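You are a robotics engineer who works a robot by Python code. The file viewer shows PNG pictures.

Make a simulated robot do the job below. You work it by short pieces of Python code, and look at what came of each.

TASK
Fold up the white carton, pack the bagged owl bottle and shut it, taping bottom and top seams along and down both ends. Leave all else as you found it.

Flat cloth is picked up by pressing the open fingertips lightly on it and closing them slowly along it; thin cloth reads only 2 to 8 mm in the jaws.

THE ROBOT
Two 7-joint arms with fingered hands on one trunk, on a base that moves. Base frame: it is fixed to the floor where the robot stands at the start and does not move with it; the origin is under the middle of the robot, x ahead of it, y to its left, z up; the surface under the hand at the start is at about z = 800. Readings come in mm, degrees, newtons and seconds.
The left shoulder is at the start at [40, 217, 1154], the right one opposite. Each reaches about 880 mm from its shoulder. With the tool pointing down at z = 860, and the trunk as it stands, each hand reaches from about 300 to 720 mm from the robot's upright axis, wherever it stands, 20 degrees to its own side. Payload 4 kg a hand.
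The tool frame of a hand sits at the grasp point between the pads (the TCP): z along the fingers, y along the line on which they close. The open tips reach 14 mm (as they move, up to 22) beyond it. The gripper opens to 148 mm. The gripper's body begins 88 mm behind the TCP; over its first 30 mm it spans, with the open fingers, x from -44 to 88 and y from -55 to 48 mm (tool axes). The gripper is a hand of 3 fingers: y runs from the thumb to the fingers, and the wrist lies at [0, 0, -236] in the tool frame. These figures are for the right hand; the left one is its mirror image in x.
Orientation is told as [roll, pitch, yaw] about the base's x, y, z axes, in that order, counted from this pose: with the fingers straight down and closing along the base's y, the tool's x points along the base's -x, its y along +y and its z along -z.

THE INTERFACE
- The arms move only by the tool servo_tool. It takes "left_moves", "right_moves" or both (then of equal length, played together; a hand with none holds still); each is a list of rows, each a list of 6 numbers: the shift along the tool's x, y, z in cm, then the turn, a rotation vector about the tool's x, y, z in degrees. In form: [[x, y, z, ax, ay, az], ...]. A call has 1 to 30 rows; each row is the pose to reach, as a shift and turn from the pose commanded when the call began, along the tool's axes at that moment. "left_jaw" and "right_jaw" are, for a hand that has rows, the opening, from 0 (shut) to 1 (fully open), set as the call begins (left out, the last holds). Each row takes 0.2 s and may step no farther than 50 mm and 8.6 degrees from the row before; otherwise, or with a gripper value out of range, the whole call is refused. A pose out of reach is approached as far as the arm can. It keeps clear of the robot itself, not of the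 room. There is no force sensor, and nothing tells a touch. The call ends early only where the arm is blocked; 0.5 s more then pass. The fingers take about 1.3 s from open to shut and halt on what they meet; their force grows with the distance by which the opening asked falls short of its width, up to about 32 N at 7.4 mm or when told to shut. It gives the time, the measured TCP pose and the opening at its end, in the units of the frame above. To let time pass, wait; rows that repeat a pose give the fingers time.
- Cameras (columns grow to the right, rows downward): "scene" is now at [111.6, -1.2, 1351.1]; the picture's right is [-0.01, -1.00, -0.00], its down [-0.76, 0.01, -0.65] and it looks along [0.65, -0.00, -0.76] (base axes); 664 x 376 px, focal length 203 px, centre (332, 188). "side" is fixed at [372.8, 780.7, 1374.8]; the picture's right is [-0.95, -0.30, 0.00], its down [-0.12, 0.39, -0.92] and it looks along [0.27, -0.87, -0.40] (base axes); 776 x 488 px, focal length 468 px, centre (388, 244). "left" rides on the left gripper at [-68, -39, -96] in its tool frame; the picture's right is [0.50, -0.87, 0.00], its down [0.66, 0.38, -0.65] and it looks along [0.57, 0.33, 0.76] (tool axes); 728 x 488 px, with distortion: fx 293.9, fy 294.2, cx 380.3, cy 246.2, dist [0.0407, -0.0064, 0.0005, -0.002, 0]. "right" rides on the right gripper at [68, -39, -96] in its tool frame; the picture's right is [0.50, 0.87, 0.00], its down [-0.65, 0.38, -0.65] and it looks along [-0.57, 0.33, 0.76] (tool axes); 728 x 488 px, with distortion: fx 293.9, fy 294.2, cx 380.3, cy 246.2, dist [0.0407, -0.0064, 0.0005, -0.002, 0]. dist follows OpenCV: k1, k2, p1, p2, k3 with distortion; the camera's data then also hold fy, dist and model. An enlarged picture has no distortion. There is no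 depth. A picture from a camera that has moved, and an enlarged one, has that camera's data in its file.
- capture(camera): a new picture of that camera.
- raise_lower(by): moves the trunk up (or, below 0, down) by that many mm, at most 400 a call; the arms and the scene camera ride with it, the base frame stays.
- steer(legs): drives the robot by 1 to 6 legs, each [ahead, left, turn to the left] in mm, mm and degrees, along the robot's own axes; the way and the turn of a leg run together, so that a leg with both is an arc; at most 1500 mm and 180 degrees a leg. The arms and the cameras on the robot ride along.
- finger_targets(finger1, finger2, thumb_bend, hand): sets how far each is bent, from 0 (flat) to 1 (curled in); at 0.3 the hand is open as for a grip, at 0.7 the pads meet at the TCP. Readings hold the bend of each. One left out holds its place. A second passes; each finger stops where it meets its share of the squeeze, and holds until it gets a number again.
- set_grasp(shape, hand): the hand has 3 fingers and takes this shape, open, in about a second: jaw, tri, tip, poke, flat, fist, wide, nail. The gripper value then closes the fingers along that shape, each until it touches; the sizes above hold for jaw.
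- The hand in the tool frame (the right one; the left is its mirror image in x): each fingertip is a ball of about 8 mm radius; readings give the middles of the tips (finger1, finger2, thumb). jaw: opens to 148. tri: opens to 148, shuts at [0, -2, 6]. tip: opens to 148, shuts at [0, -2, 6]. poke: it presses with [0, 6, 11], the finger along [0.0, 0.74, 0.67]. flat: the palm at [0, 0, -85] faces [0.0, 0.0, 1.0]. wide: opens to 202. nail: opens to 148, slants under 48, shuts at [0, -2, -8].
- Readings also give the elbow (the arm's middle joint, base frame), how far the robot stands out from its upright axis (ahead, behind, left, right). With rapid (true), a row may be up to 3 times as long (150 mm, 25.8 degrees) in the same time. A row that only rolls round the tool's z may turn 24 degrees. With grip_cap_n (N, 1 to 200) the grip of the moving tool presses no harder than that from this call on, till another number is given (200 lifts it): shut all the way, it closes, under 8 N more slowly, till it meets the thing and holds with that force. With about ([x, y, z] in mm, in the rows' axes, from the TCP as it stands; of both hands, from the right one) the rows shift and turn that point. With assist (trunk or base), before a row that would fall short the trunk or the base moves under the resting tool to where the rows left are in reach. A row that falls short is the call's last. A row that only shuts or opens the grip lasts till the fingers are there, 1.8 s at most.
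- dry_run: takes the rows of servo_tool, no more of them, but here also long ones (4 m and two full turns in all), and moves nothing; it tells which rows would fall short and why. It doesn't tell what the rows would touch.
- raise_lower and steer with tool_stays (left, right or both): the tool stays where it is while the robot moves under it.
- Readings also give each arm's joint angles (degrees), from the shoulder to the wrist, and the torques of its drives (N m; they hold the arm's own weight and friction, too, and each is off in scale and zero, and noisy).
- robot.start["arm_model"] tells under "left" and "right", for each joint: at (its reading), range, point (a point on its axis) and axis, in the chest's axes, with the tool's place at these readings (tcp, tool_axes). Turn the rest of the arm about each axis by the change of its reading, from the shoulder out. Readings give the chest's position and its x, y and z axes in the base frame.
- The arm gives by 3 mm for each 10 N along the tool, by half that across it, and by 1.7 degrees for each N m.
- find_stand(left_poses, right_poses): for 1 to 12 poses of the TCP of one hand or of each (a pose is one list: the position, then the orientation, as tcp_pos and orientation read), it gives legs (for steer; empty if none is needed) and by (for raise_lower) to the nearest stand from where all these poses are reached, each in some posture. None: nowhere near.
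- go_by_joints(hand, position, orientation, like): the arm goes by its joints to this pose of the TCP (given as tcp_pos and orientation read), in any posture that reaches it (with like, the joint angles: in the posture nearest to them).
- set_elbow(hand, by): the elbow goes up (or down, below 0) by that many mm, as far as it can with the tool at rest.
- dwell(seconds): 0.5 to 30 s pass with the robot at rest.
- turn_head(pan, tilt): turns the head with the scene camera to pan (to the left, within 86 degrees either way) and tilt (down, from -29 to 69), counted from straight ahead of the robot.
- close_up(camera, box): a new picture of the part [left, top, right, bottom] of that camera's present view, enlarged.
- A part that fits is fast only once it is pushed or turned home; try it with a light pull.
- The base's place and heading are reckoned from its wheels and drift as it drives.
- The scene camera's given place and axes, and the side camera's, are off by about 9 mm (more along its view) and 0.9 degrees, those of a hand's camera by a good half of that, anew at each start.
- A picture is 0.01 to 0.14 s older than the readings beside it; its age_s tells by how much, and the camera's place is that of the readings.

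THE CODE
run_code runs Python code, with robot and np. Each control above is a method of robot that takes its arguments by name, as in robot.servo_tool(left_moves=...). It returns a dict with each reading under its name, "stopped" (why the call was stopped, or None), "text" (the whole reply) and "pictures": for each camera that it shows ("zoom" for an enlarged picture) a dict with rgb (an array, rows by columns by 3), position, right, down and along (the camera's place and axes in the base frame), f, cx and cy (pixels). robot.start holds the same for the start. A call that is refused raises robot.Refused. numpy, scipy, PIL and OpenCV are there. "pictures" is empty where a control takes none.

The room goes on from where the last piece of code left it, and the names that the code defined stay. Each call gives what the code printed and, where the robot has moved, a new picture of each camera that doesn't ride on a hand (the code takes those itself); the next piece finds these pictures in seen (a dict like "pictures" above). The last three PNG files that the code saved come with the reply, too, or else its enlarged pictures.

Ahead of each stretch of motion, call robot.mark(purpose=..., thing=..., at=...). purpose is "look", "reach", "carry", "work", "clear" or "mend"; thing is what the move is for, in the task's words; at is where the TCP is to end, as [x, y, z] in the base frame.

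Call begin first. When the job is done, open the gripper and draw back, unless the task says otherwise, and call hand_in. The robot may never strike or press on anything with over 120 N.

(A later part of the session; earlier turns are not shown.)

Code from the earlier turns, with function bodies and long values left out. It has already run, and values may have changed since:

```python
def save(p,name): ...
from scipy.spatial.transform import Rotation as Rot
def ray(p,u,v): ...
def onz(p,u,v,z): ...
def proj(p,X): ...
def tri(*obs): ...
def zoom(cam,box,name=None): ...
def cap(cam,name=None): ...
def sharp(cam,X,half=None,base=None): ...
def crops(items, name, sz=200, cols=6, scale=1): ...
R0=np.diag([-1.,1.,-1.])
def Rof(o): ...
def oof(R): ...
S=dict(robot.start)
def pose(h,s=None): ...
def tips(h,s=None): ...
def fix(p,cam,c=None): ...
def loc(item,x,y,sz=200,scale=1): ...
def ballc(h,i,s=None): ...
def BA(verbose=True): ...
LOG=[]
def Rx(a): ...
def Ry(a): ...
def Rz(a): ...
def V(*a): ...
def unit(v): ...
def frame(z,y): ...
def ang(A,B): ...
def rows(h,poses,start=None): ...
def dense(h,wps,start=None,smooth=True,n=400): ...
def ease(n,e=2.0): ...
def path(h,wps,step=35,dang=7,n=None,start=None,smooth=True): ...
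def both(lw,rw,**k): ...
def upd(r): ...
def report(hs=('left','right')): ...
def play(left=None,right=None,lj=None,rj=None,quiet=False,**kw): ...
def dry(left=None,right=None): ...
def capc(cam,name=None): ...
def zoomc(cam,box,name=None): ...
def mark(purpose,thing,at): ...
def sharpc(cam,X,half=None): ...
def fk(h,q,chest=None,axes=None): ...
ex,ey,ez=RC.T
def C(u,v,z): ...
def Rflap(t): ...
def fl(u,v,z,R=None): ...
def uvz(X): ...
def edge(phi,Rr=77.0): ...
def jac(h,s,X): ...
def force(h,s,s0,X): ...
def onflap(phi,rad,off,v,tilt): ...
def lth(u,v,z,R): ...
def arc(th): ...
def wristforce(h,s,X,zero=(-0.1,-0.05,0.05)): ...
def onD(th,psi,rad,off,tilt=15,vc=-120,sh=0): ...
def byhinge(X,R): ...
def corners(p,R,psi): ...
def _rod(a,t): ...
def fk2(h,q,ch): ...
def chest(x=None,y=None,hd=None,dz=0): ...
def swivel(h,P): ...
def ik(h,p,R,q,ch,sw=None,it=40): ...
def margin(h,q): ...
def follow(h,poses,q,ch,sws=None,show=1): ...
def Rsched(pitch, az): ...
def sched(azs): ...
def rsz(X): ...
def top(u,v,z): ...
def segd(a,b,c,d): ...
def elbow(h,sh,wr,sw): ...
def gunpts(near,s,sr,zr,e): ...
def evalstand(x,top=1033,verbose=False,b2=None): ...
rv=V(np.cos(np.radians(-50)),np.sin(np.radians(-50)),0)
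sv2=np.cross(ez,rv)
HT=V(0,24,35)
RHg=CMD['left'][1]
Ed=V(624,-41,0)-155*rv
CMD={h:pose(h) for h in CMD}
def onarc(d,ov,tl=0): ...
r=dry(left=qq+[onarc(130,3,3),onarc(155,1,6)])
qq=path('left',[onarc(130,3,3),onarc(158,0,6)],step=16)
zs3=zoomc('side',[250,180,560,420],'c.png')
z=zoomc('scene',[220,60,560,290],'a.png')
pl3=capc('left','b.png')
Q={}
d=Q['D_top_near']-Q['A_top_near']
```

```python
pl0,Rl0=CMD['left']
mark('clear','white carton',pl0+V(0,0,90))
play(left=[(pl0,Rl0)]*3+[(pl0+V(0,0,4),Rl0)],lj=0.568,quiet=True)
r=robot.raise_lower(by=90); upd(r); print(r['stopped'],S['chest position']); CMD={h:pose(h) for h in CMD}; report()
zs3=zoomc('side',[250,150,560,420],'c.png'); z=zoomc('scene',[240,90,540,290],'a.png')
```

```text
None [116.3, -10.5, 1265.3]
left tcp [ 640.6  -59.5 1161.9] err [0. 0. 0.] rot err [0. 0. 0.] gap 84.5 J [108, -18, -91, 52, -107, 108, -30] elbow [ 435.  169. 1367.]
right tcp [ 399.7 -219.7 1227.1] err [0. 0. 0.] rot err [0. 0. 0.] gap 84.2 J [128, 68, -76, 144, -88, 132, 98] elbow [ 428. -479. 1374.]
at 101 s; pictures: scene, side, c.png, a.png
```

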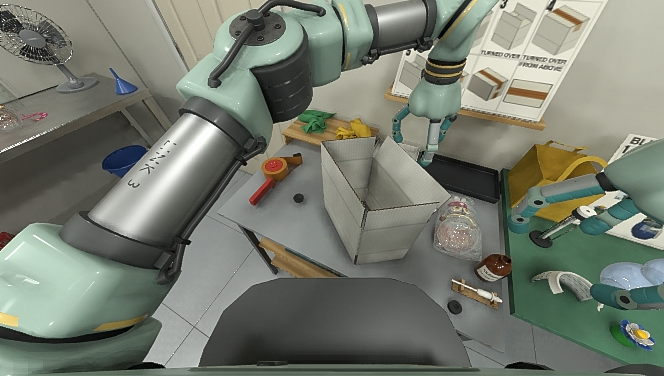

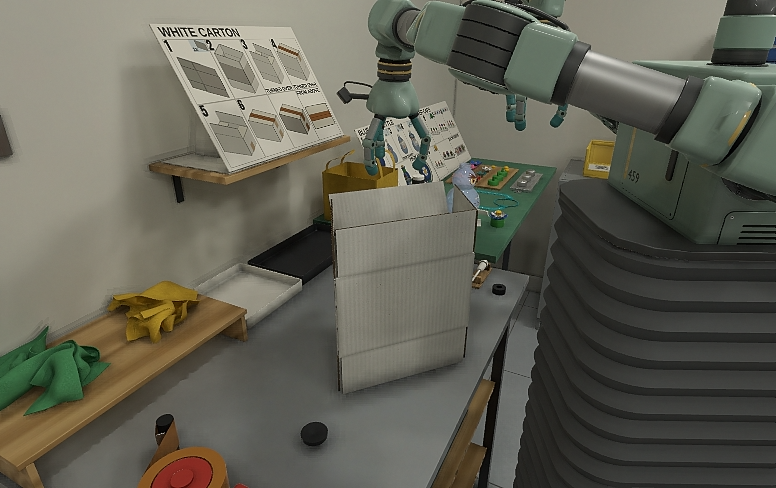

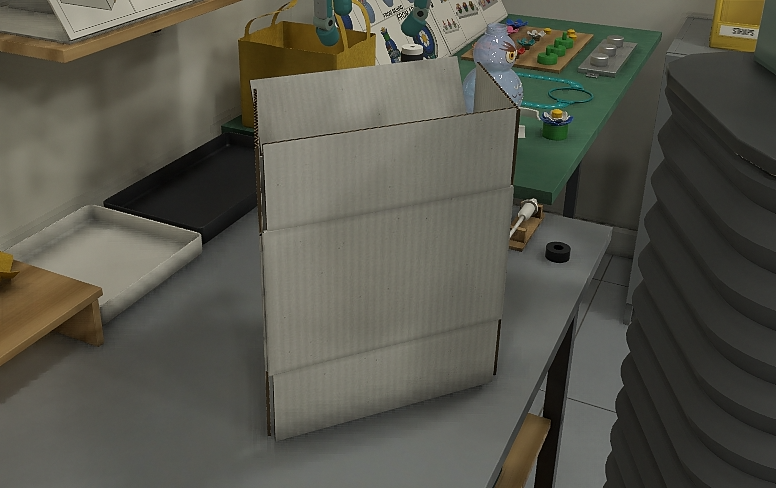

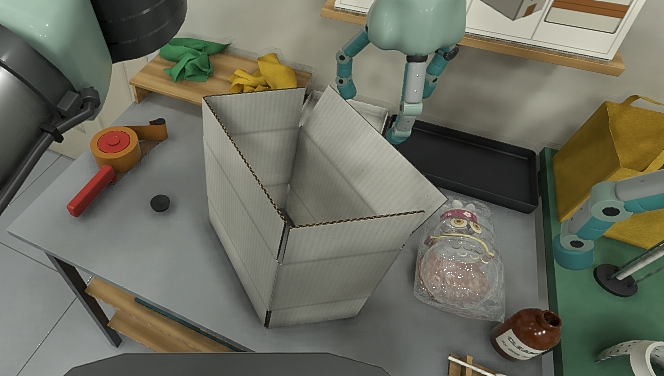

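```python
Q={}
for k,ob in {'A_top_far':[(z,203,97),(zs3,263,144)],'A_top_near':[(z,286,221),(zs3,514,107)],'A_rim_near':[(z,280,262),(zs3,512,185)],'D_top_near':[(z,447,200),(zs3,458,58)],'D_top_far':[(z,330,86),(zs3,251,80)],'C_top_D':[(z,305,88),(zs3,254,90)],'B_top_D':[(z,424,211),(zs3,476,62)],'B_top_A':[(z,290,227),(zs3,518,109)]}.items():
    X,e=tri(*ob); Q[k]=X; print(k,X,e)
AL=41; sv=V(np.cos(np.radians(AL)),np.sin(np.radians(AL)),0); tv=np.cross(ez,sv); Cc=V(586,32,0); RIM=1031.5
def stz(X): d=np.array(X)-Cc; return V(d@sv,d@tv,X[2])
print({k:stz(v) for k,v in Q.items()})
F2={'right':V(-43.3,25,6),'left':V(43.3,25,6)}
def tiltto(az,deg): a=np.radians(az); return Rot.from_rotvec(np.radians(deg)*np.cross(ez,V(np.cos(a),np.sin(a),0))).as_matrix()
def shortpose(h,beta,rad,off,tl=0,dz=0,half=124,t=0):
    b=np.radians(beta); sg=1 if h=='left' else -1; inn=-sg*sv
    c=Cc+sg*half*sv+t*tv+RIM*ez+rad*(np.sin(b)*inn+np.cos(b)*ez)+off*(-np.cos(b)*inn+np.sin(b)*ez)+dz*ez
    R=Rz(AL-30)@R0 if h=='right' else tiltto(175,tl)@Rz(AL+30)@R0
    return (c-R@F2[h],R)
prof=[(0,63,13),(20,62,12),(45,59,10),(70,57,9),(90,55,9),(112,52,9),(135,48,9),(150,45,9)]
tls=[16,14,11,9,8,8,8,8]
fl_=[shortpose('left',*p,tl=tl) for p,tl in zip(prof,tls)]; fr_=[shortpose('right',*p) for p in prof]
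wl=[shortpose('left',0,63,20,16,dz=58,t=-45),shortpose('left',0,63,32,18,dz=35),shortpose('left',0,63,26,17)]
wr=[shortpose('right',0,63,36,dz=50),shortpose('right',0,63,26)]
q=both(wl,wr); print(len(q['left']))
dry(left=q['left']+fl_,right=q['right']+fr_);
```

```text
A_top_far [ 644.5  187.2 1112.2] [0.0, 0.0]
A_top_near [ 462.4   29.3 1112.1] [0.4, 0.4]
A_rim_near [ 458.    26.2 1031.5] [0.1, 0.1]
D_top_near [ 551.  -143.4 1102.5] [1.2, 1.2]
D_top_far [ 735.3   12.8 1104.1] [0.1, 0.1]
C_top_D [ 715.7   48.5 1106.8] [0.1, 0.1]
B_top_D [ 524.6 -116.2 1107.1] [0.2, 0.2]
B_top_A [ 459.    23.7 1108.4] [0.1, 0.1]
{'A_top_far': array([ 145.9,   78.7, 1112.2]), 'A_top_near': array([ -95. ,   79. , 1112.1]), 'A_rim_near': array([-100.4,   79.6, 1031.5]), 'D_top_near': array([-141.5, -109.4, 1102.5]), 'D_top_far': array([ 100.1, -112.5, 1104.1]), 'C_top_D': array([ 108.7,  -72.6, 1106.8]), 'B_top_D': array([-143.5,  -71.5, 1107.1]), 'B_top_A': array([-101.3,   77. , 1108.4])}
11
right hand would fall short: row 8, 9, 10, 11 (row 8: joint 4 at its end (1 is at the shoulder); short by 19.0 mm and 4.0 degrees; another posture of the arm reaches the last pose; with assist the robot looks for a place from which the rows are in reach)
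left fingertips at the last pose, as now bent (base frame): [[685.0, 176.0, 1001.0], [657.0, 93.0, 999.0], [741.0, 110.0, 1010.0]]
right fingertips at the last pose, as now bent (base frame): [[431.0, -44.0, 999.0], [515.0, -28.0, 999.0], [487.0, -110.0, 999.0]]
at 101 s; pictures: scene, side
```

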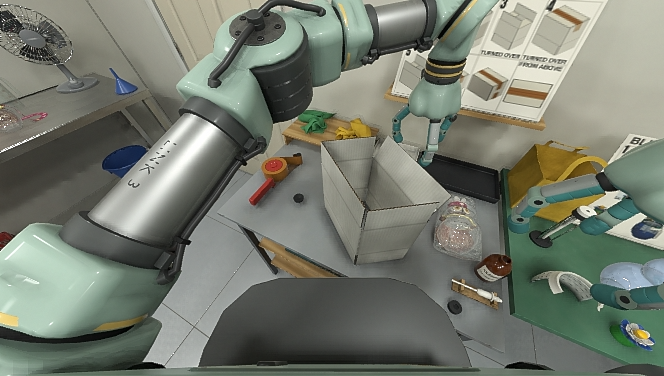

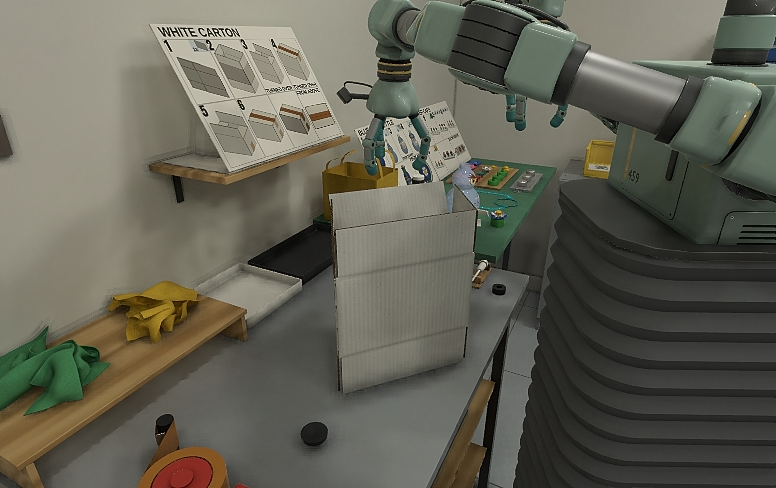

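```python
for j4 in (2,20,40,120,135,144):
    P_=fk2('right',[100,20,-90,j4,-110,100,0],chest())[2]; print(j4,round(np.linalg.norm(P_[5]-P_[1])),round(np.linalg.norm(P_[3]-P_[1])),round(np.linalg.norm(P_[5]-P_[3])))
Cc=Cc+2.5*sv+3*tv
def shortpose(h,beta,rad,off,tl=0,dz=0,half=124,t=0):
    b=np.radians(beta); sg=1 if h=='left' else -1; inn=-sg*sv
    c=Cc+sg*half*sv+t*tv+RIM*ez+rad*(np.sin(b)*inn+np.cos(b)*ez)+off*(-np.cos(b)*inn+np.sin(b)*ez)+dz*ez
    R=tiltto(-10,tl)@Rz(AL-30)@R0 if h=='right' else tiltto(175,tl)@Rz(AL+30)@R0
    return (c-R@F2[h],R)
tlr=[11,8,4,2,1,2,3,5]
fl_=[shortpose('left',*p,tl=tl) for p,tl in zip(prof,tls)]; fr_=[shortpose('right',*p,tl=tl) for p,tl in zip(prof,tlr)]
wl=[shortpose('left',0,63,20,16,dz=58,t=-45),shortpose('left',0,63,32,18,dz=35),shortpose('left',0,63,26,17)]
wr=[shortpose('right',0,63,36,12,dz=50),shortpose('right',0,63,26,13)]
q=both(wl,wr); print(len(q['left']))
r=dry(left=q['left']+fl_,right=q['right']+fr_)
if 'every row is in reach' in r:
    mark('reach','white carton short flaps',wr[-1][0])
    play(**q)
    print([stz(tips(h)[1]) for h in ('left','right')])
    zs3=zoomc('side',[250,120,560,420],'c.png'); z=zoomc('scene',[240,90,540,290],'a.png'); capc('right','b.png')
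```

```text
2 644 366 279
20 644 366 279
40 625 366 279
120 381 366 279
135 312 366 279
144 269 366 279
12
every row is in reach
left fingertips at the last pose, as now bent (base frame): [[685.0, 180.0, 1001.0], [657.0, 97.0, 999.0], [741.0, 114.0, 1010.0]]
right fingertips at the last pose, as now bent (base frame): [[431.0, -40.0, 1006.0], [515.0, -24.0, 999.0], [487.0, -106.0, 1000.0]]
left tcp [ 733.4  167.  1111. ] err [-0.2 -0.4  0.6] rot err [-0.3 -0.3  0.3] gap 84.2 J [100, 7, -94, 65, -118, 92, -5] elbow [ 426.  330. 1326.]
right tcp [ 437.9  -94.  1108.2] err [0.8 1.7 0.8] rot err [ 0.1 -0.1  0.1] gap 83.8 J [102, 50, -87, 138, -97, 105, 151] elbow [ 529. -380. 1323.]
[array([ 150.3,   -0.6, 1095.9]), array([-149. ,    0.2, 1095.5])]
at 104 s; pictures: scene, side, c.png, a.png, b.png
```

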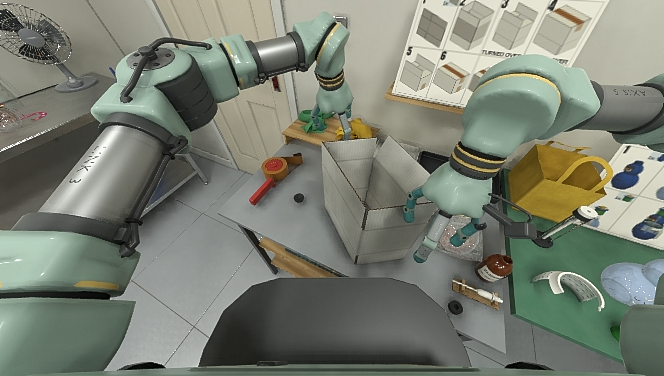

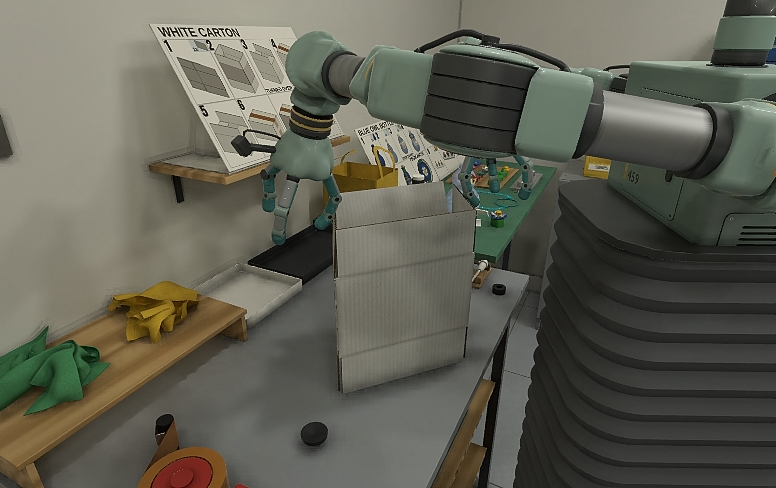

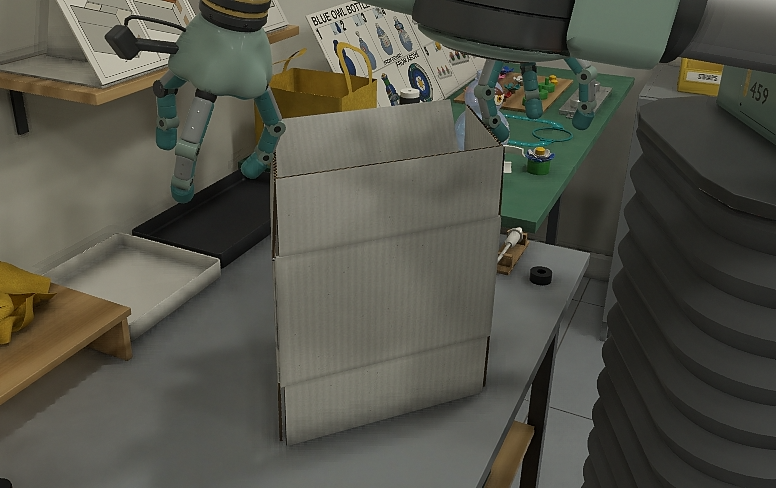

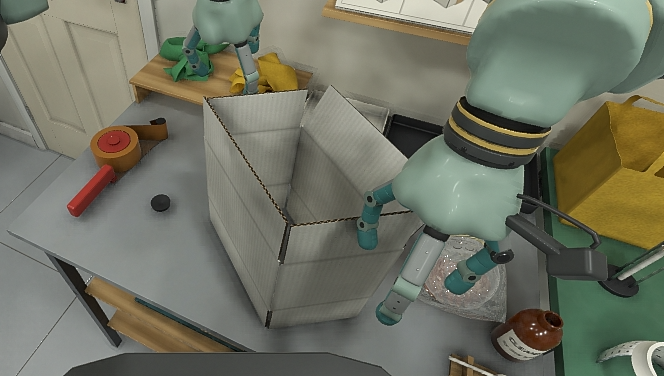

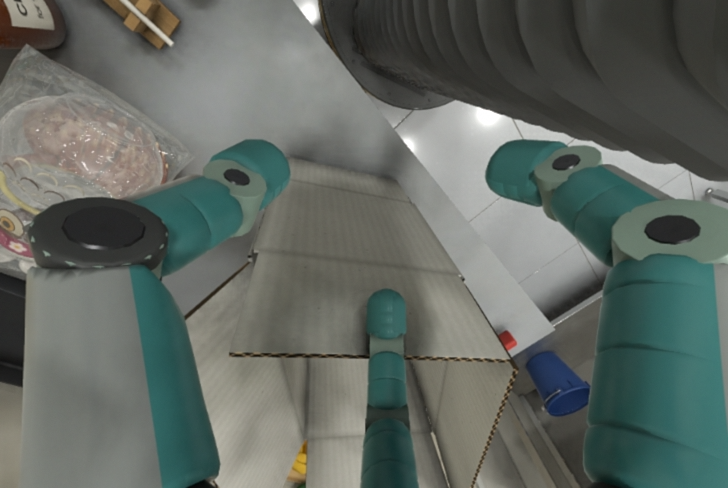

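```python
q=both(fl_[:4],fr_[:4],step=14)
mark('work','white carton short flaps',fr_[3][0])
play(**q)
print([stz(tips(h)[1]) for h in ('left','right')])
zs3=zoomc('side',[250,120,560,420],'c.png'); z=zoomc('scene',[240,90,540,290],'a.png'); capc('right','b.png');
```

```text
left tcp [ 679.   118.7 1078.3] err [1.2 1.6 7.5] rot err [-0.7 -0.2  0. ] gap 83.0 J [99, 4, -96, 71, -116, 97, 1] elbow [ 436.  315. 1318.]
right tcp [ 491.7  -43.1 1069.5] err [-1.2  2.1  3. ] rot err [ 0.  -0.2  0.1] gap 86.2 J [100, 40, -94, 132, -113, 104, 155] elbow [ 558. -320. 1317.]
[array([  77.6,   -0.4, 1068.3]), array([ -69.4,    3.1, 1062.8])]
at 107 s; pictures: scene, side, c.png, a.png, b.png
```

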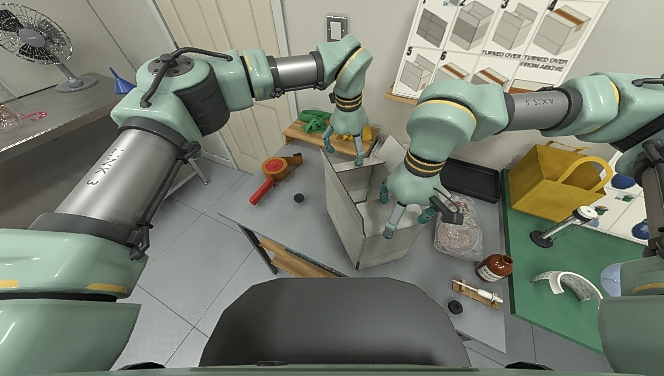

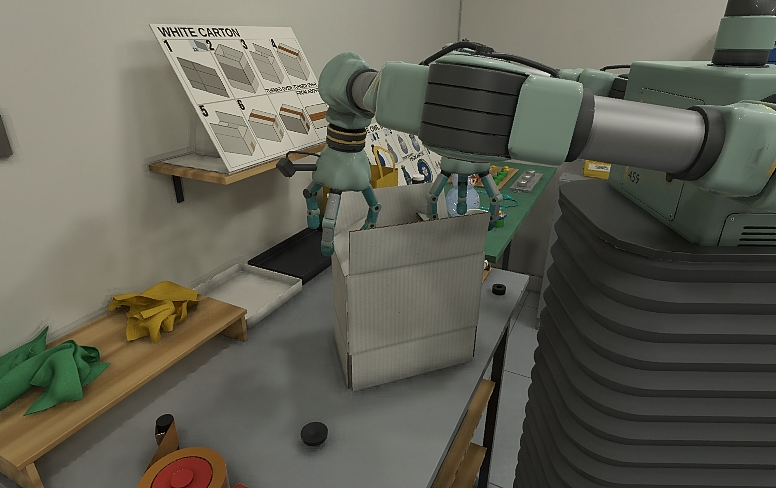

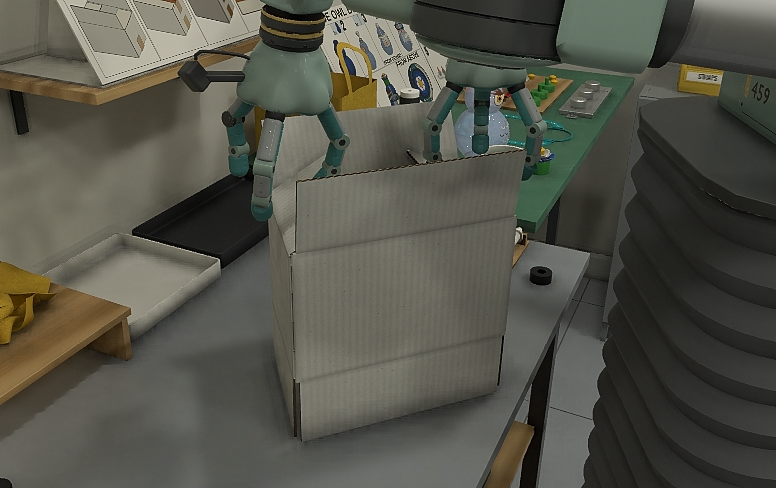

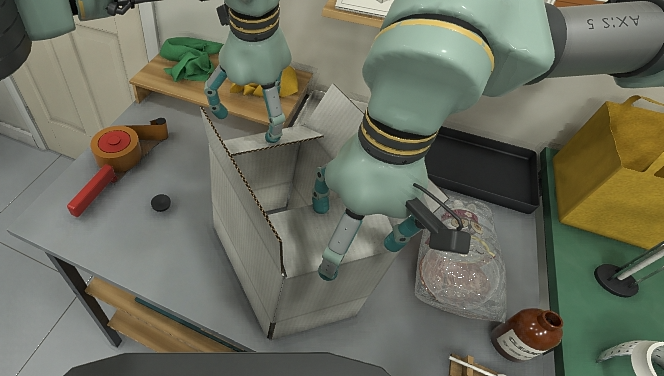

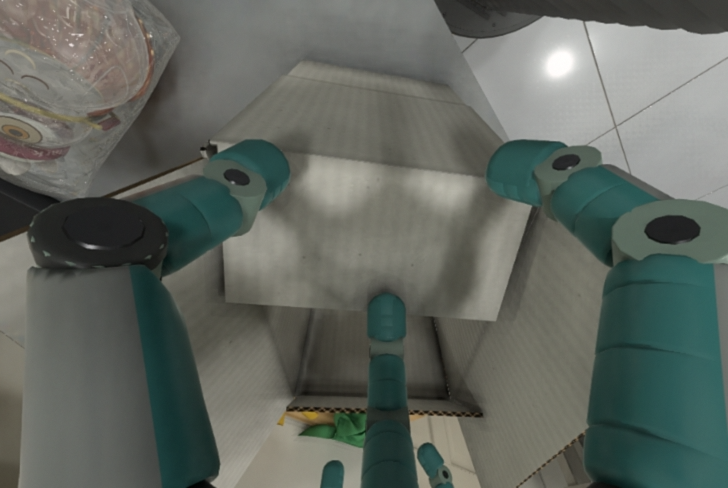

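```python
pr4=capc('right'); pl4=capc('left','b.png'); z5=zoomc('scene',[310,130,440,240],'a.png'); zs5=zoomc('side',[310,170,510,300],'c.png')
for h in ('left','right'):
    F,e=force(h,S,LOG[-2],tips(h)[1]); print(h,F@sv,F@tv,F[2],e,S[h+'_fingertips'])
print('B hinge',[stz(onz(pr4,u,v,RIM)) for u,v in [(300,155),(470,178),(212,143),(537,200)]])
print('B tip',[[stz(onz(pr4,u,v,zz)) for u,v in [(226,301),(496,320)]] for zz in (1050,1060)])
```

```text
left 3.400258549373225 -0.7889867249908237 11.17954444872549 [-0.53, 0.91, 0.48, 0.14, 0.04, -0.04, 0.05] [[-44.2, 25.8, 6.0], [41.8, 23.2, 5.2], [-0.2, -50.0, 6.0]]
right -0.552978546945856 0.8784685459016484 -2.416442015729598 [0.28, 0.26, -0.31, 0.69, -0.1, -0.03, 0.0] [[42.9, 25.2, 5.6], [-46.1, 27.4, 5.7], [-0.3, -50.6, 6.3]]
B hinge [array([-140. ,  -38. , 1031.5]), array([-128.1,   41.9, 1031.5]), array([-145.2,  -74.6, 1031.5]), array([-115.3,   78.9, 1031.5])]
B tip [[array([ -62.4,  -88.8, 1050. ]), array([ -39.4,   71.4, 1050. ])], [array([ -74.3,  -81.3, 1060. ]), array([ -53.3,   64.5, 1060. ])]]
at 107 s; pictures: b.png, a.png, c.png
```

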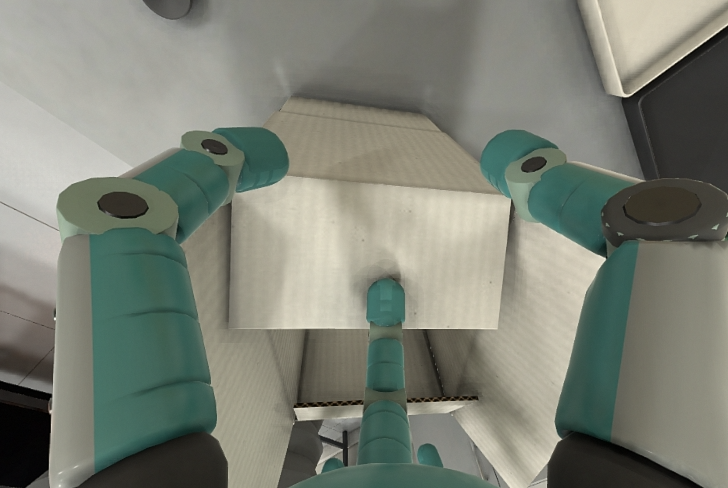

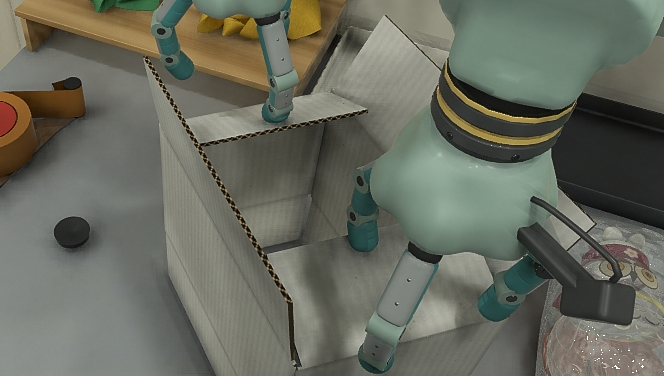

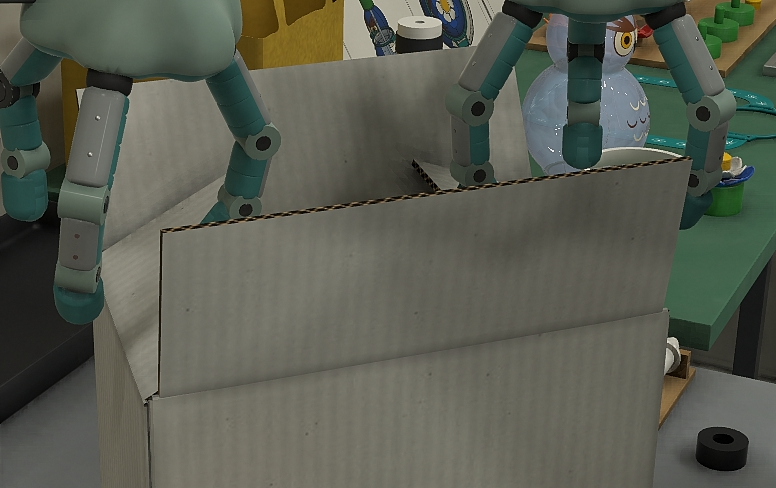

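```python
Sref=LOG[-2]
print('C hinge',[stz(onz(pl4,u,v,RIM)) for u,v in [(290,176),(480,192),(510,197)]], 'C tip',[stz(onz(pl4,u,v,1068)) for u,v in [(229,327),(498,329)]])
ql=[shortpose('left',b,r_,9,8,half=hf) for b,r_,hf in [(74,55,122),(80,54,120),(86,53,118)]]
qr=[shortpose('right',b,r_,9,1.5,half=hf) for b,r_,hf in [(74,58,127),(80,58,130),(86,58,132)]]
play(left=ql,right=qr)
for h in ('left','right'):
    F,e=force(h,S,Sref,tips(h)[1]); print(h,F@sv,F@tv,F[2],stz(tips(h)[1]))
pr4=capc('right','c.png'); pl4=capc('left','b.png'); z5=zoomc('scene',[300,130,450,270],'a.png')
```

```text
C hinge [array([ 130.2,   42.9, 1031.5]), array([ 115.6,  -59.7, 1031.5]), array([ 111.3,  -78.5, 1031.5])] C tip [array([  65.3,   79.9, 1068. ]), array([  40.6,  -70.8, 1068. ])]
left tcp [ 674.3  111.9 1061.7] err [ 2.2 -0.   6.7] rot err [-0.5 -0.1  0.3] gap 84.9 J [97, 4, -96, 72, -116, 97, 3] elbow [ 435.  312. 1309.]
right tcp [ 492.1  -44.4 1054.5] err [0.2 1.6 3.2] rot err [-0.  -0.6  0.2] gap 84.6 J [99, 40, -95, 134, -116, 103, 157] elbow [ 556. -317. 1310.]
left 1.7194717771918362 -2.4741149466700034 8.835087524880857 [  65.2   -2.6 1052.1]
right 1.888597578384227 1.9676330828953381 -1.432641834530676 [ -71.9    0.1 1047.9]
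at 109 s; pictures: scene, side, c.png, b.png, a.png
```

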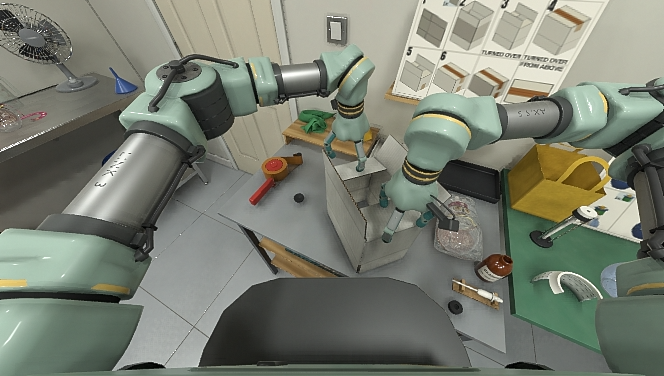

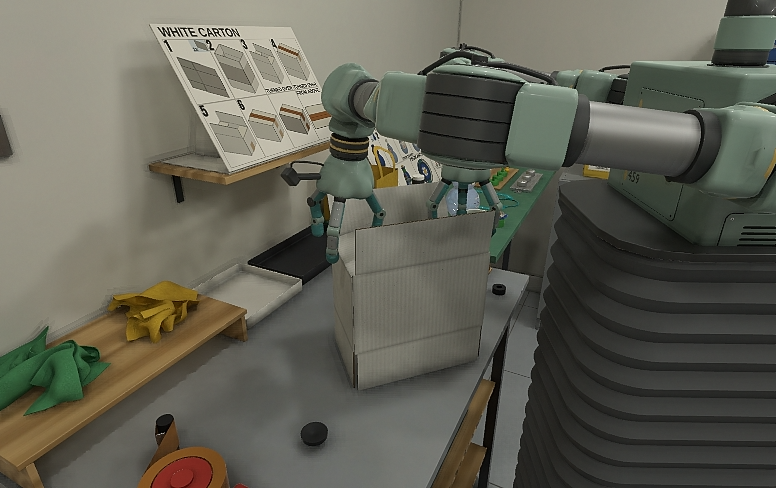

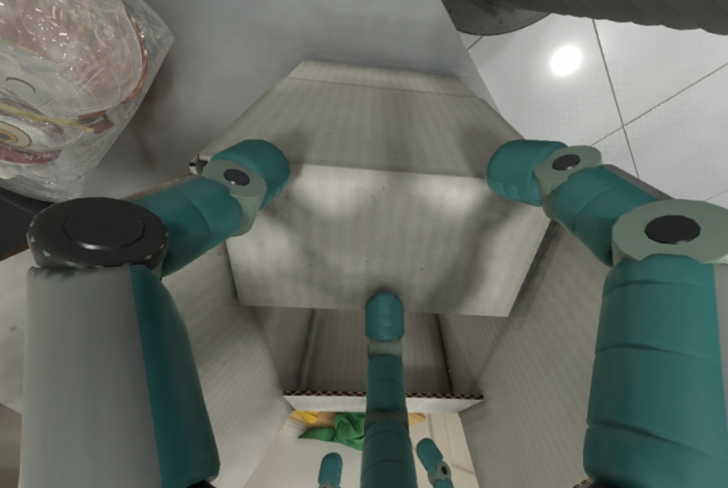

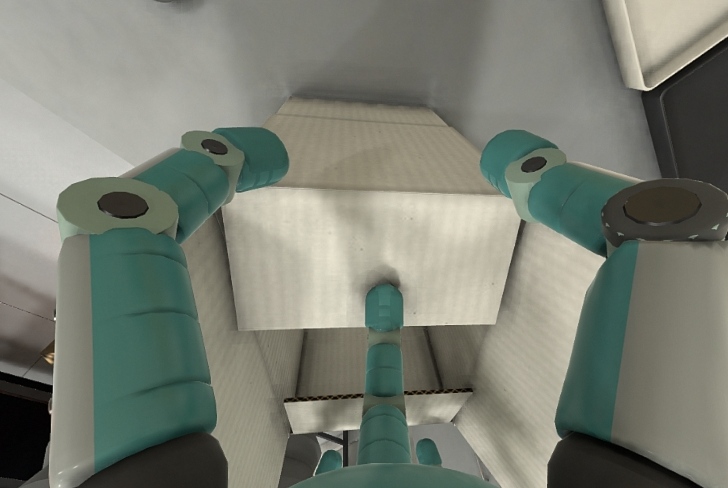

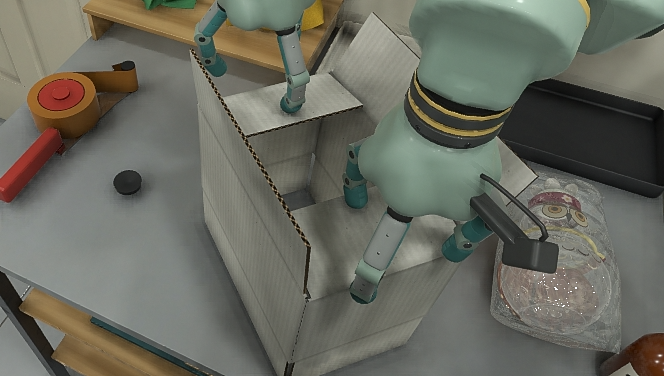

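```python
print('C hinge',[stz(onz(pl4,u,v,RIM)) for u,v in [(290,188),(500,196)]], 'C tip',[stz(onz(pl4,u,v,1047)) for u,v in [(238,330),(495,324)]])
print('B hinge',[stz(onz(pr4,u,v,RIM)) for u,v in [(300,162),(480,177)]],'B tip',[stz(onz(pr4,u,v,1040)) for u,v in [(240,305),(507,316)]])
```

```text
C hinge [array([ 121.3,   40.6, 1031.5]), array([ 112.1,  -63.5, 1031.5])] C tip [array([  44.6,   79.7, 1047. ]), array([  30. ,  -73.4, 1047. ])]
B hinge [array([-145.9,  -34.4, 1031.5]), array([-139.3,   40.6, 1031.5])] B tip [array([ -66.1,  -78.9, 1040. ]), array([ -53.5,   73.7, 1040. ])]
at 109 s; pictures: none, as the robot has not moved
```

```python
Cc=Cc-12.5*sv
F2={'right':V(-50.2,29,6),'left':V(50.2,29,6)}
ql=[shortpose('left',b,r_,8.5,8,half=126) for b,r_ in [(89,50),(96,50),(106,49),(116,48),(126,47),(135,46)]]
qr=[shortpose('right',b,r_,8.5,tl,half=126) for b,r_,tl in [(89,63,1.5),(96,61,2),(106,59,2),(116,57,3),(126,55,4),(135,53,4)]]
r=dry(left=ql,right=qr)
if 'every row is in reach' in r:
    mark('work','white carton short flaps',qr[-1][0])
    play(left=ql,right=qr,lj=.676,rj=.676)
    for h in ('left','right'):
        F,e=force(h,S,Sref,tips(h)[1]); print(h,F@sv,F@tv,F[2],stz(tips(h)[1]),S[h+'_fingertips'][1])
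    pr4=capc('right','c.png'); pl4=capc('left','b.png'); z5=zoomc('scene',[300,130,450,270],'a.png')
```

```text
every row is in reach
left fingertips at the last pose, as now bent (base frame): [[677.0, 173.0, 1010.0], [647.0, 88.0, 1007.0], [733.0, 107.0, 1019.0]]
right fingertips at the last pose, as now bent (base frame): [[424.0, -46.0, 1008.0], [510.0, -30.0, 1002.0], [480.0, -112.0, 1003.0]]
left tcp [ 683.1  121.9 1017.8] err [-1.9 -1.3  1.3] rot err [-0.2  0.1 -0.1] gap 103.1 J [93, 3, -98, 69, -118, 93, 2] elbow [ 438.  311. 1281.]
right tcp [ 473.1  -61.3 1011.4] err [2.1 3.3 2.8] rot err [ 0.5 -0.6  0. ] gap 102.7 J [94, 43, -98, 137, -120, 99, 160] elbow [ 552. -334. 1277.]
left -3.642561071450218 0.9367427491775906 1.060850388907226 [  82.1   -0.  1006.5] [53.0, 30.1, 5.8]
right 5.578041695399343 0.793707763443282 -2.8415826505330117 [ -74.2    0.6 1004. ] [-54.3, 30.8, 5.4]
at 111 s; pictures: scene, side, c.png, b.png, a.png
```

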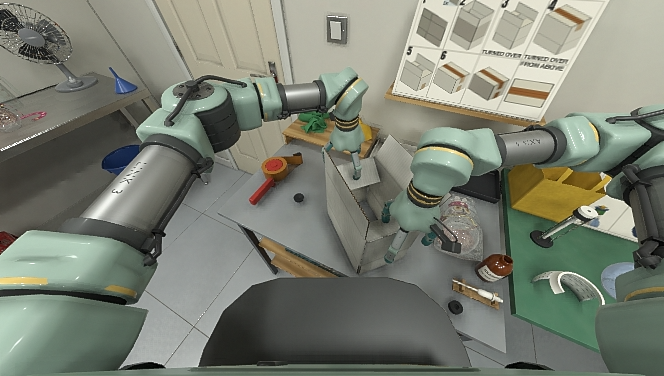

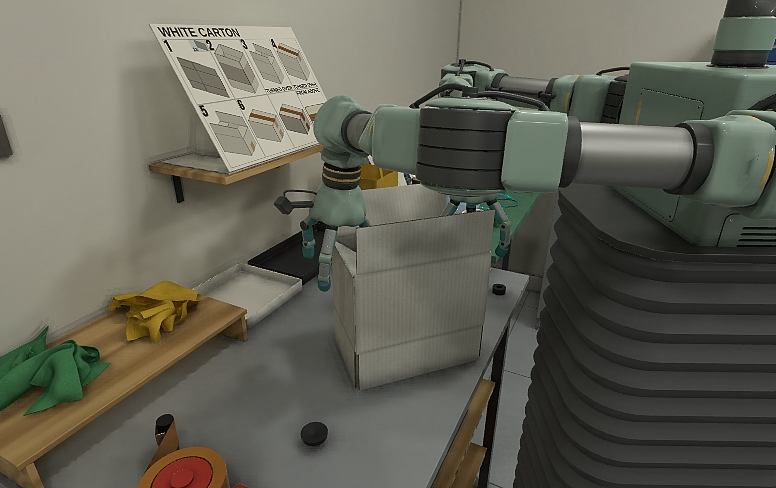

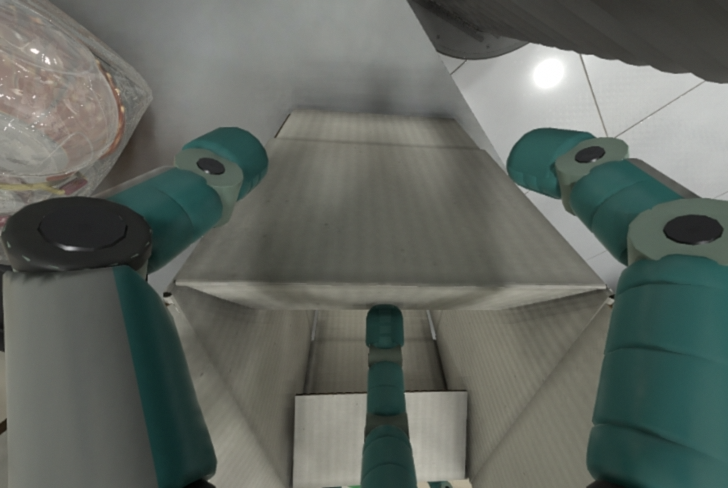

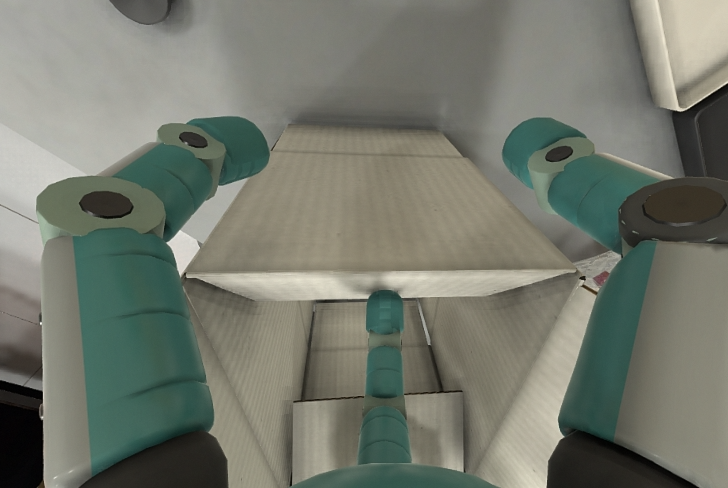

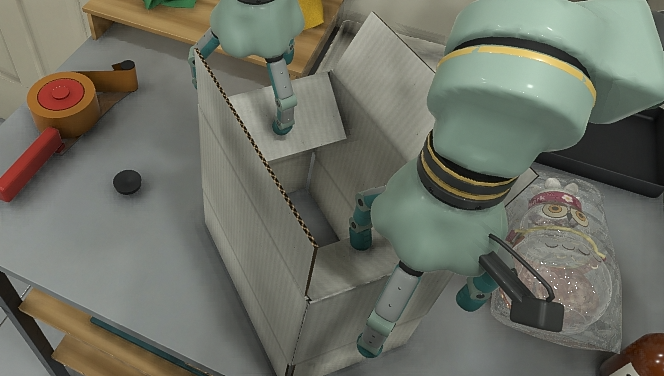

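```python
ql=[shortpose('left',b,r_,8.5,8,half=126) for b,r_ in [(143,46),(152,45),(161,45),(169,44),(173,44)]]
qr=[shortpose('right',b,r_,8.5,tl,half=126) for b,r_,tl in [(143,52,5),(152,51,5),(161,50,6),(169,49,7),(173,49,7)]]
r=dry(left=ql,right=qr)
if 'every row is in reach' in r:
    play(left=ql,right=qr)
    for h in ('left','right'):
        F,e=force(h,S,Sref,tips(h)[1]); print(h,F@sv,F@tv,F[2],stz(tips(h)[1]),S[h+'_fingertips'][1])
    pr4=capc('right','c.png'); pl4=capc('left','b.png'); z5=zoomc('scene',[300,130,450,270],'a.png')
```

```text
every row is in reach
left fingertips at the last pose, as now bent (base frame): [[694.0, 196.0, 993.0], [663.0, 101.0, 990.0], [759.0, 120.0, 1004.0]]
right fingertips at the last pose, as now bent (base frame): [[395.0, -63.0, 997.0], [491.0, -45.0, 986.0], [460.0, -139.0, 988.0]]
left tcp [703.  138.7 999.9] err [-0.7 -0.7 -0.5] rot err [-0.1  0.  -0. ] gap 100.0 J [91, 2, -98, 62, -117, 91, -3] elbow [ 437.  304. 1271.]
right tcp [451.9 -80.7 994.7] err [2.4 3.  0.4] rot err [ 0.1 -0.2 -0.4] gap 100.2 J [90, 46, -98, 140, -120, 97, 161] elbow [ 548. -354. 1259.]
left -3.9036626606357605 -0.6382655405578871 0.19167007527224247 [111.2  -0.3 988. ] [50.3, 28.9, 6.5]
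right 5.8679494550117015 0.1522599202127078 -4.489067013619244 [-108.     0.2  985.3] [-50.0, 28.8, 5.2]
at 113 s; pictures: scene, side, c.png, b.png, a.png
```

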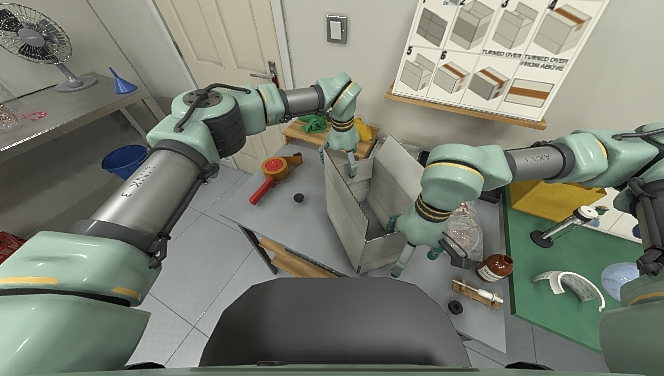

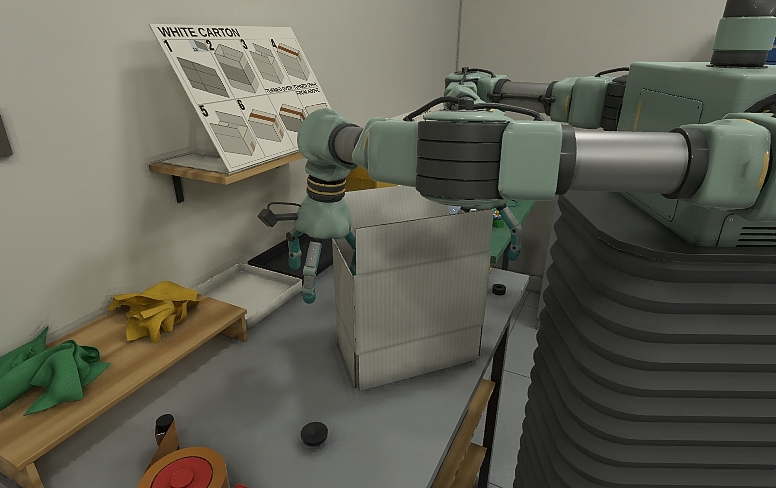

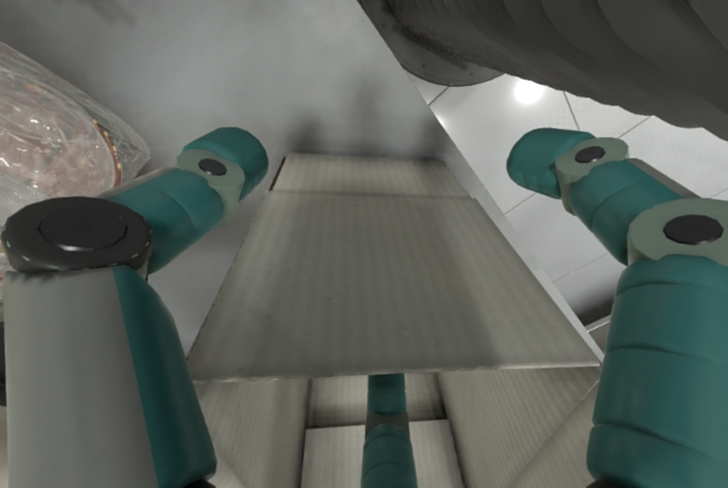

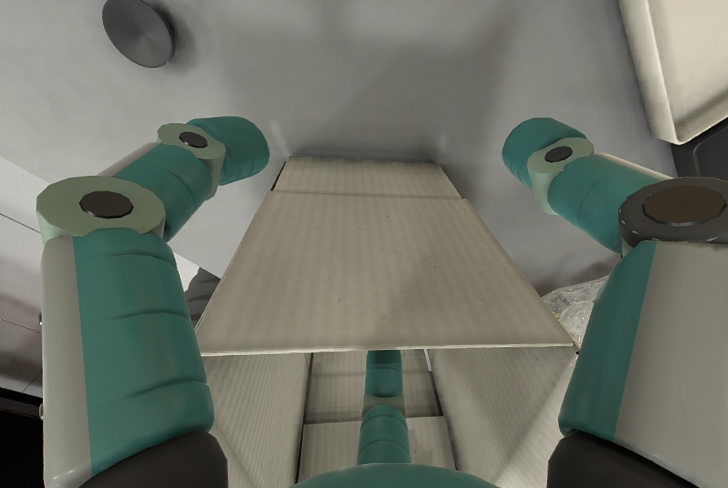

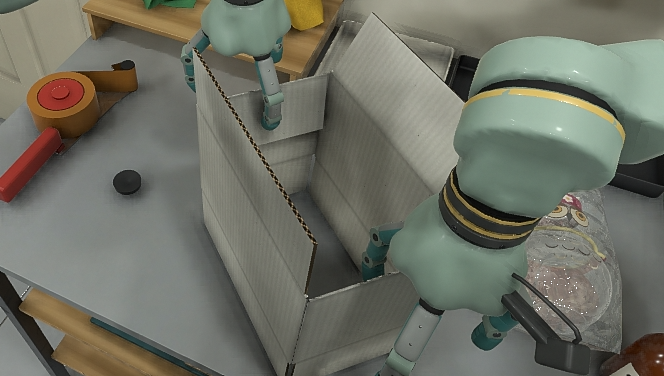

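```python
pr_=[(160,47,10),(140,50,11),(118,53,11),(98,55,11),(80,56,12),(58,66,16)]
wl=[shortpose('left',*p,8,half=126) for p in pr_]; wr=[shortpose('right',*p,tl,half=126) for p,tl in zip(pr_,(6,4,3,2,1,2))]
q=both(wl,wr,step=18)
mark('clear','white carton short flaps',wr[-1][0])
play(**q)
pr4=capc('right','c.png'); pl4=capc('left','b.png'); z5=zoomc('scene',[300,130,450,270],'a.png')
```

```text
left tcp [ 678.9  116.  1091.9] err [ 0.6 -1.3  0.3] rot err [-0.  -0.2 -0. ] gap 98.9 J [101, 3, -97, 70, -114, 99, 0] elbow [ 432.  309. 1330.]
right tcp [ 473.9  -59.3 1089.9] err [0.2 2.6 2.6] rot err [-0.  -0.4 -0.2] gap 99.5 J [104, 42, -91, 137, -109, 106, 158] elbow [ 551. -332. 1332.]
at 115 s; pictures: scene, side, c.png, b.png, a.png
```

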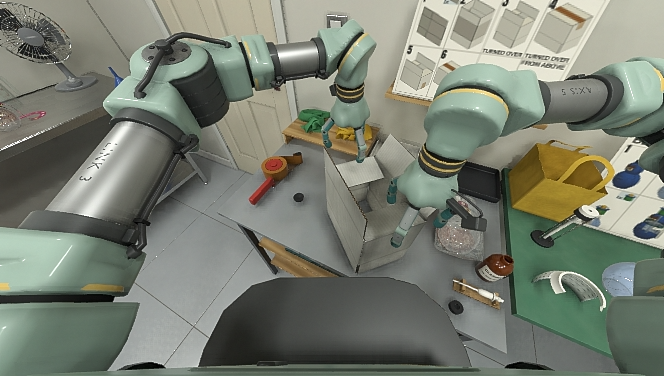

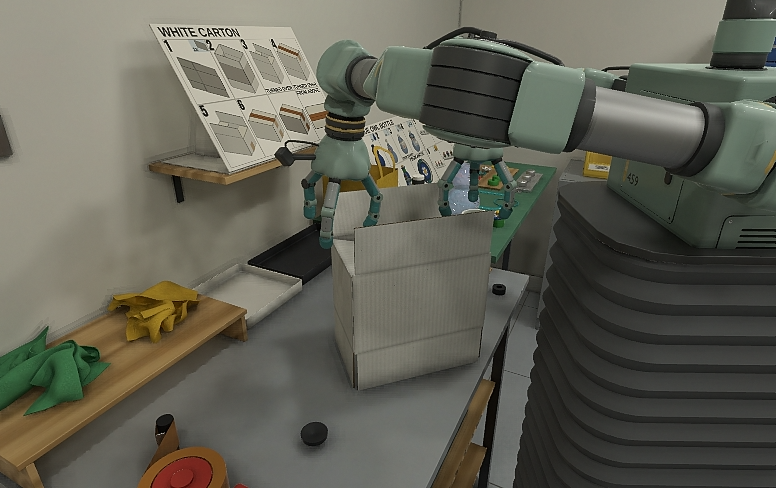

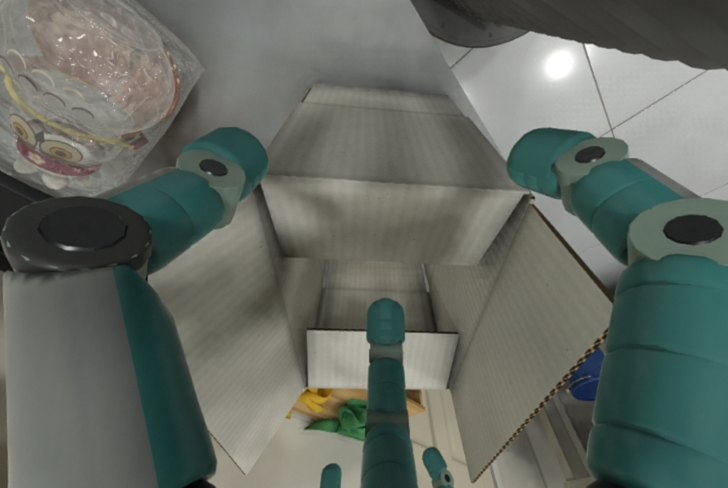

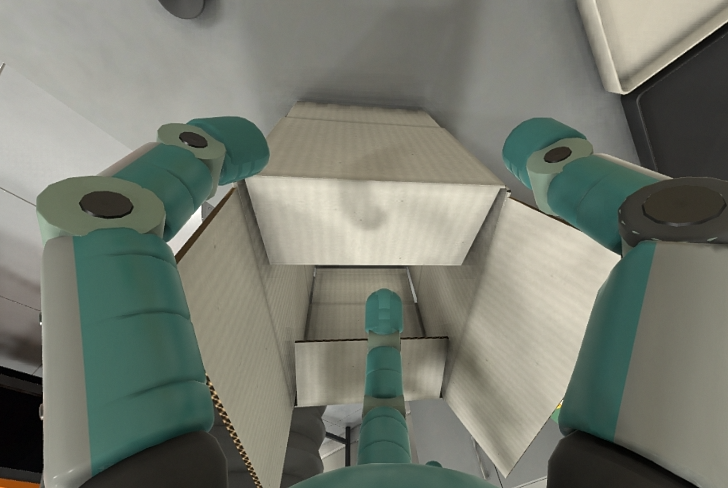

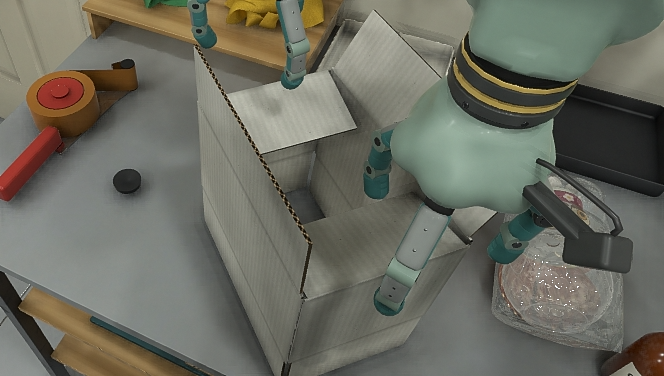

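```python
zs5=zoomc('side',[310,170,510,400],'a.png')
Q={}
for k,ob in {'rim_AB':[(z5,305,298),(pr4,527,193),(pl4,296,406)],'rim_BD':[(z5,471,241),(pr4,262,178),(pl4,443,397)],'rim_AC':[(pl4,245,178),(pr4,448,388)],'rim_CD':[(pl4,505,186),(z5,330,70),(pr4,307,386)],
 'Atop_far':[(z5,194,45),(pr4,473,482)],'Dtop_far':[(z5,377,10),(pr4,245,475)],'Atop_near':[(z5,311,243),(pl4,262,486)],'Ctip_A':[(pl4,271,264),(pr4,458,333),(z5,260,154)],'Ctip_D':[(pl4,462,264),(pr4,307,329),(z5,357,128)]}.items():
    X,e=tri(*ob); Q[k]=X; print(k,X,stz(X),e)
```

```text
rim_AB [ 430.6   16.2 1026.5] [-117.6   87.  1026.5] [1.2, 1.6, 1.0]
rim_BD [ 525.2 -111.6 1027.3] [-130.1  -71.4 1027.3] [3.7, 4.7, 1.4]
rim_AC [ 627.7  172.3 1025.9] [ 133.5   75.6 1025.9] [1.7, 1.7]
rim_CD [ 722.5   44.9 1026. ] [ 121.5  -82.8 1026. ] [0.4, 1.2, 1.5]
Atop_far [ 621.1  174.5 1110.9] [ 130.    81.6 1110.9] [0.2, 0.2]
Dtop_far [ 737.9    9.3 1105.1] [ 109.8 -119.8 1105.1] [1.4, 1.4]
Atop_near [ 436.9   29.9 1097.1] [-103.9   93.2 1097.1] [8.3, 8.3]
Ctip_A [ 570.2  111.5 1014.6] [  50.2   67.3 1014.6] [15.0, 11.0, 22.2]
Ctip_D [ 657.7    0.6 1006.7] [  43.5  -73.7 1006.7] [0.5, 1.2, 0.7]
at 115 s; pictures: a.png
```

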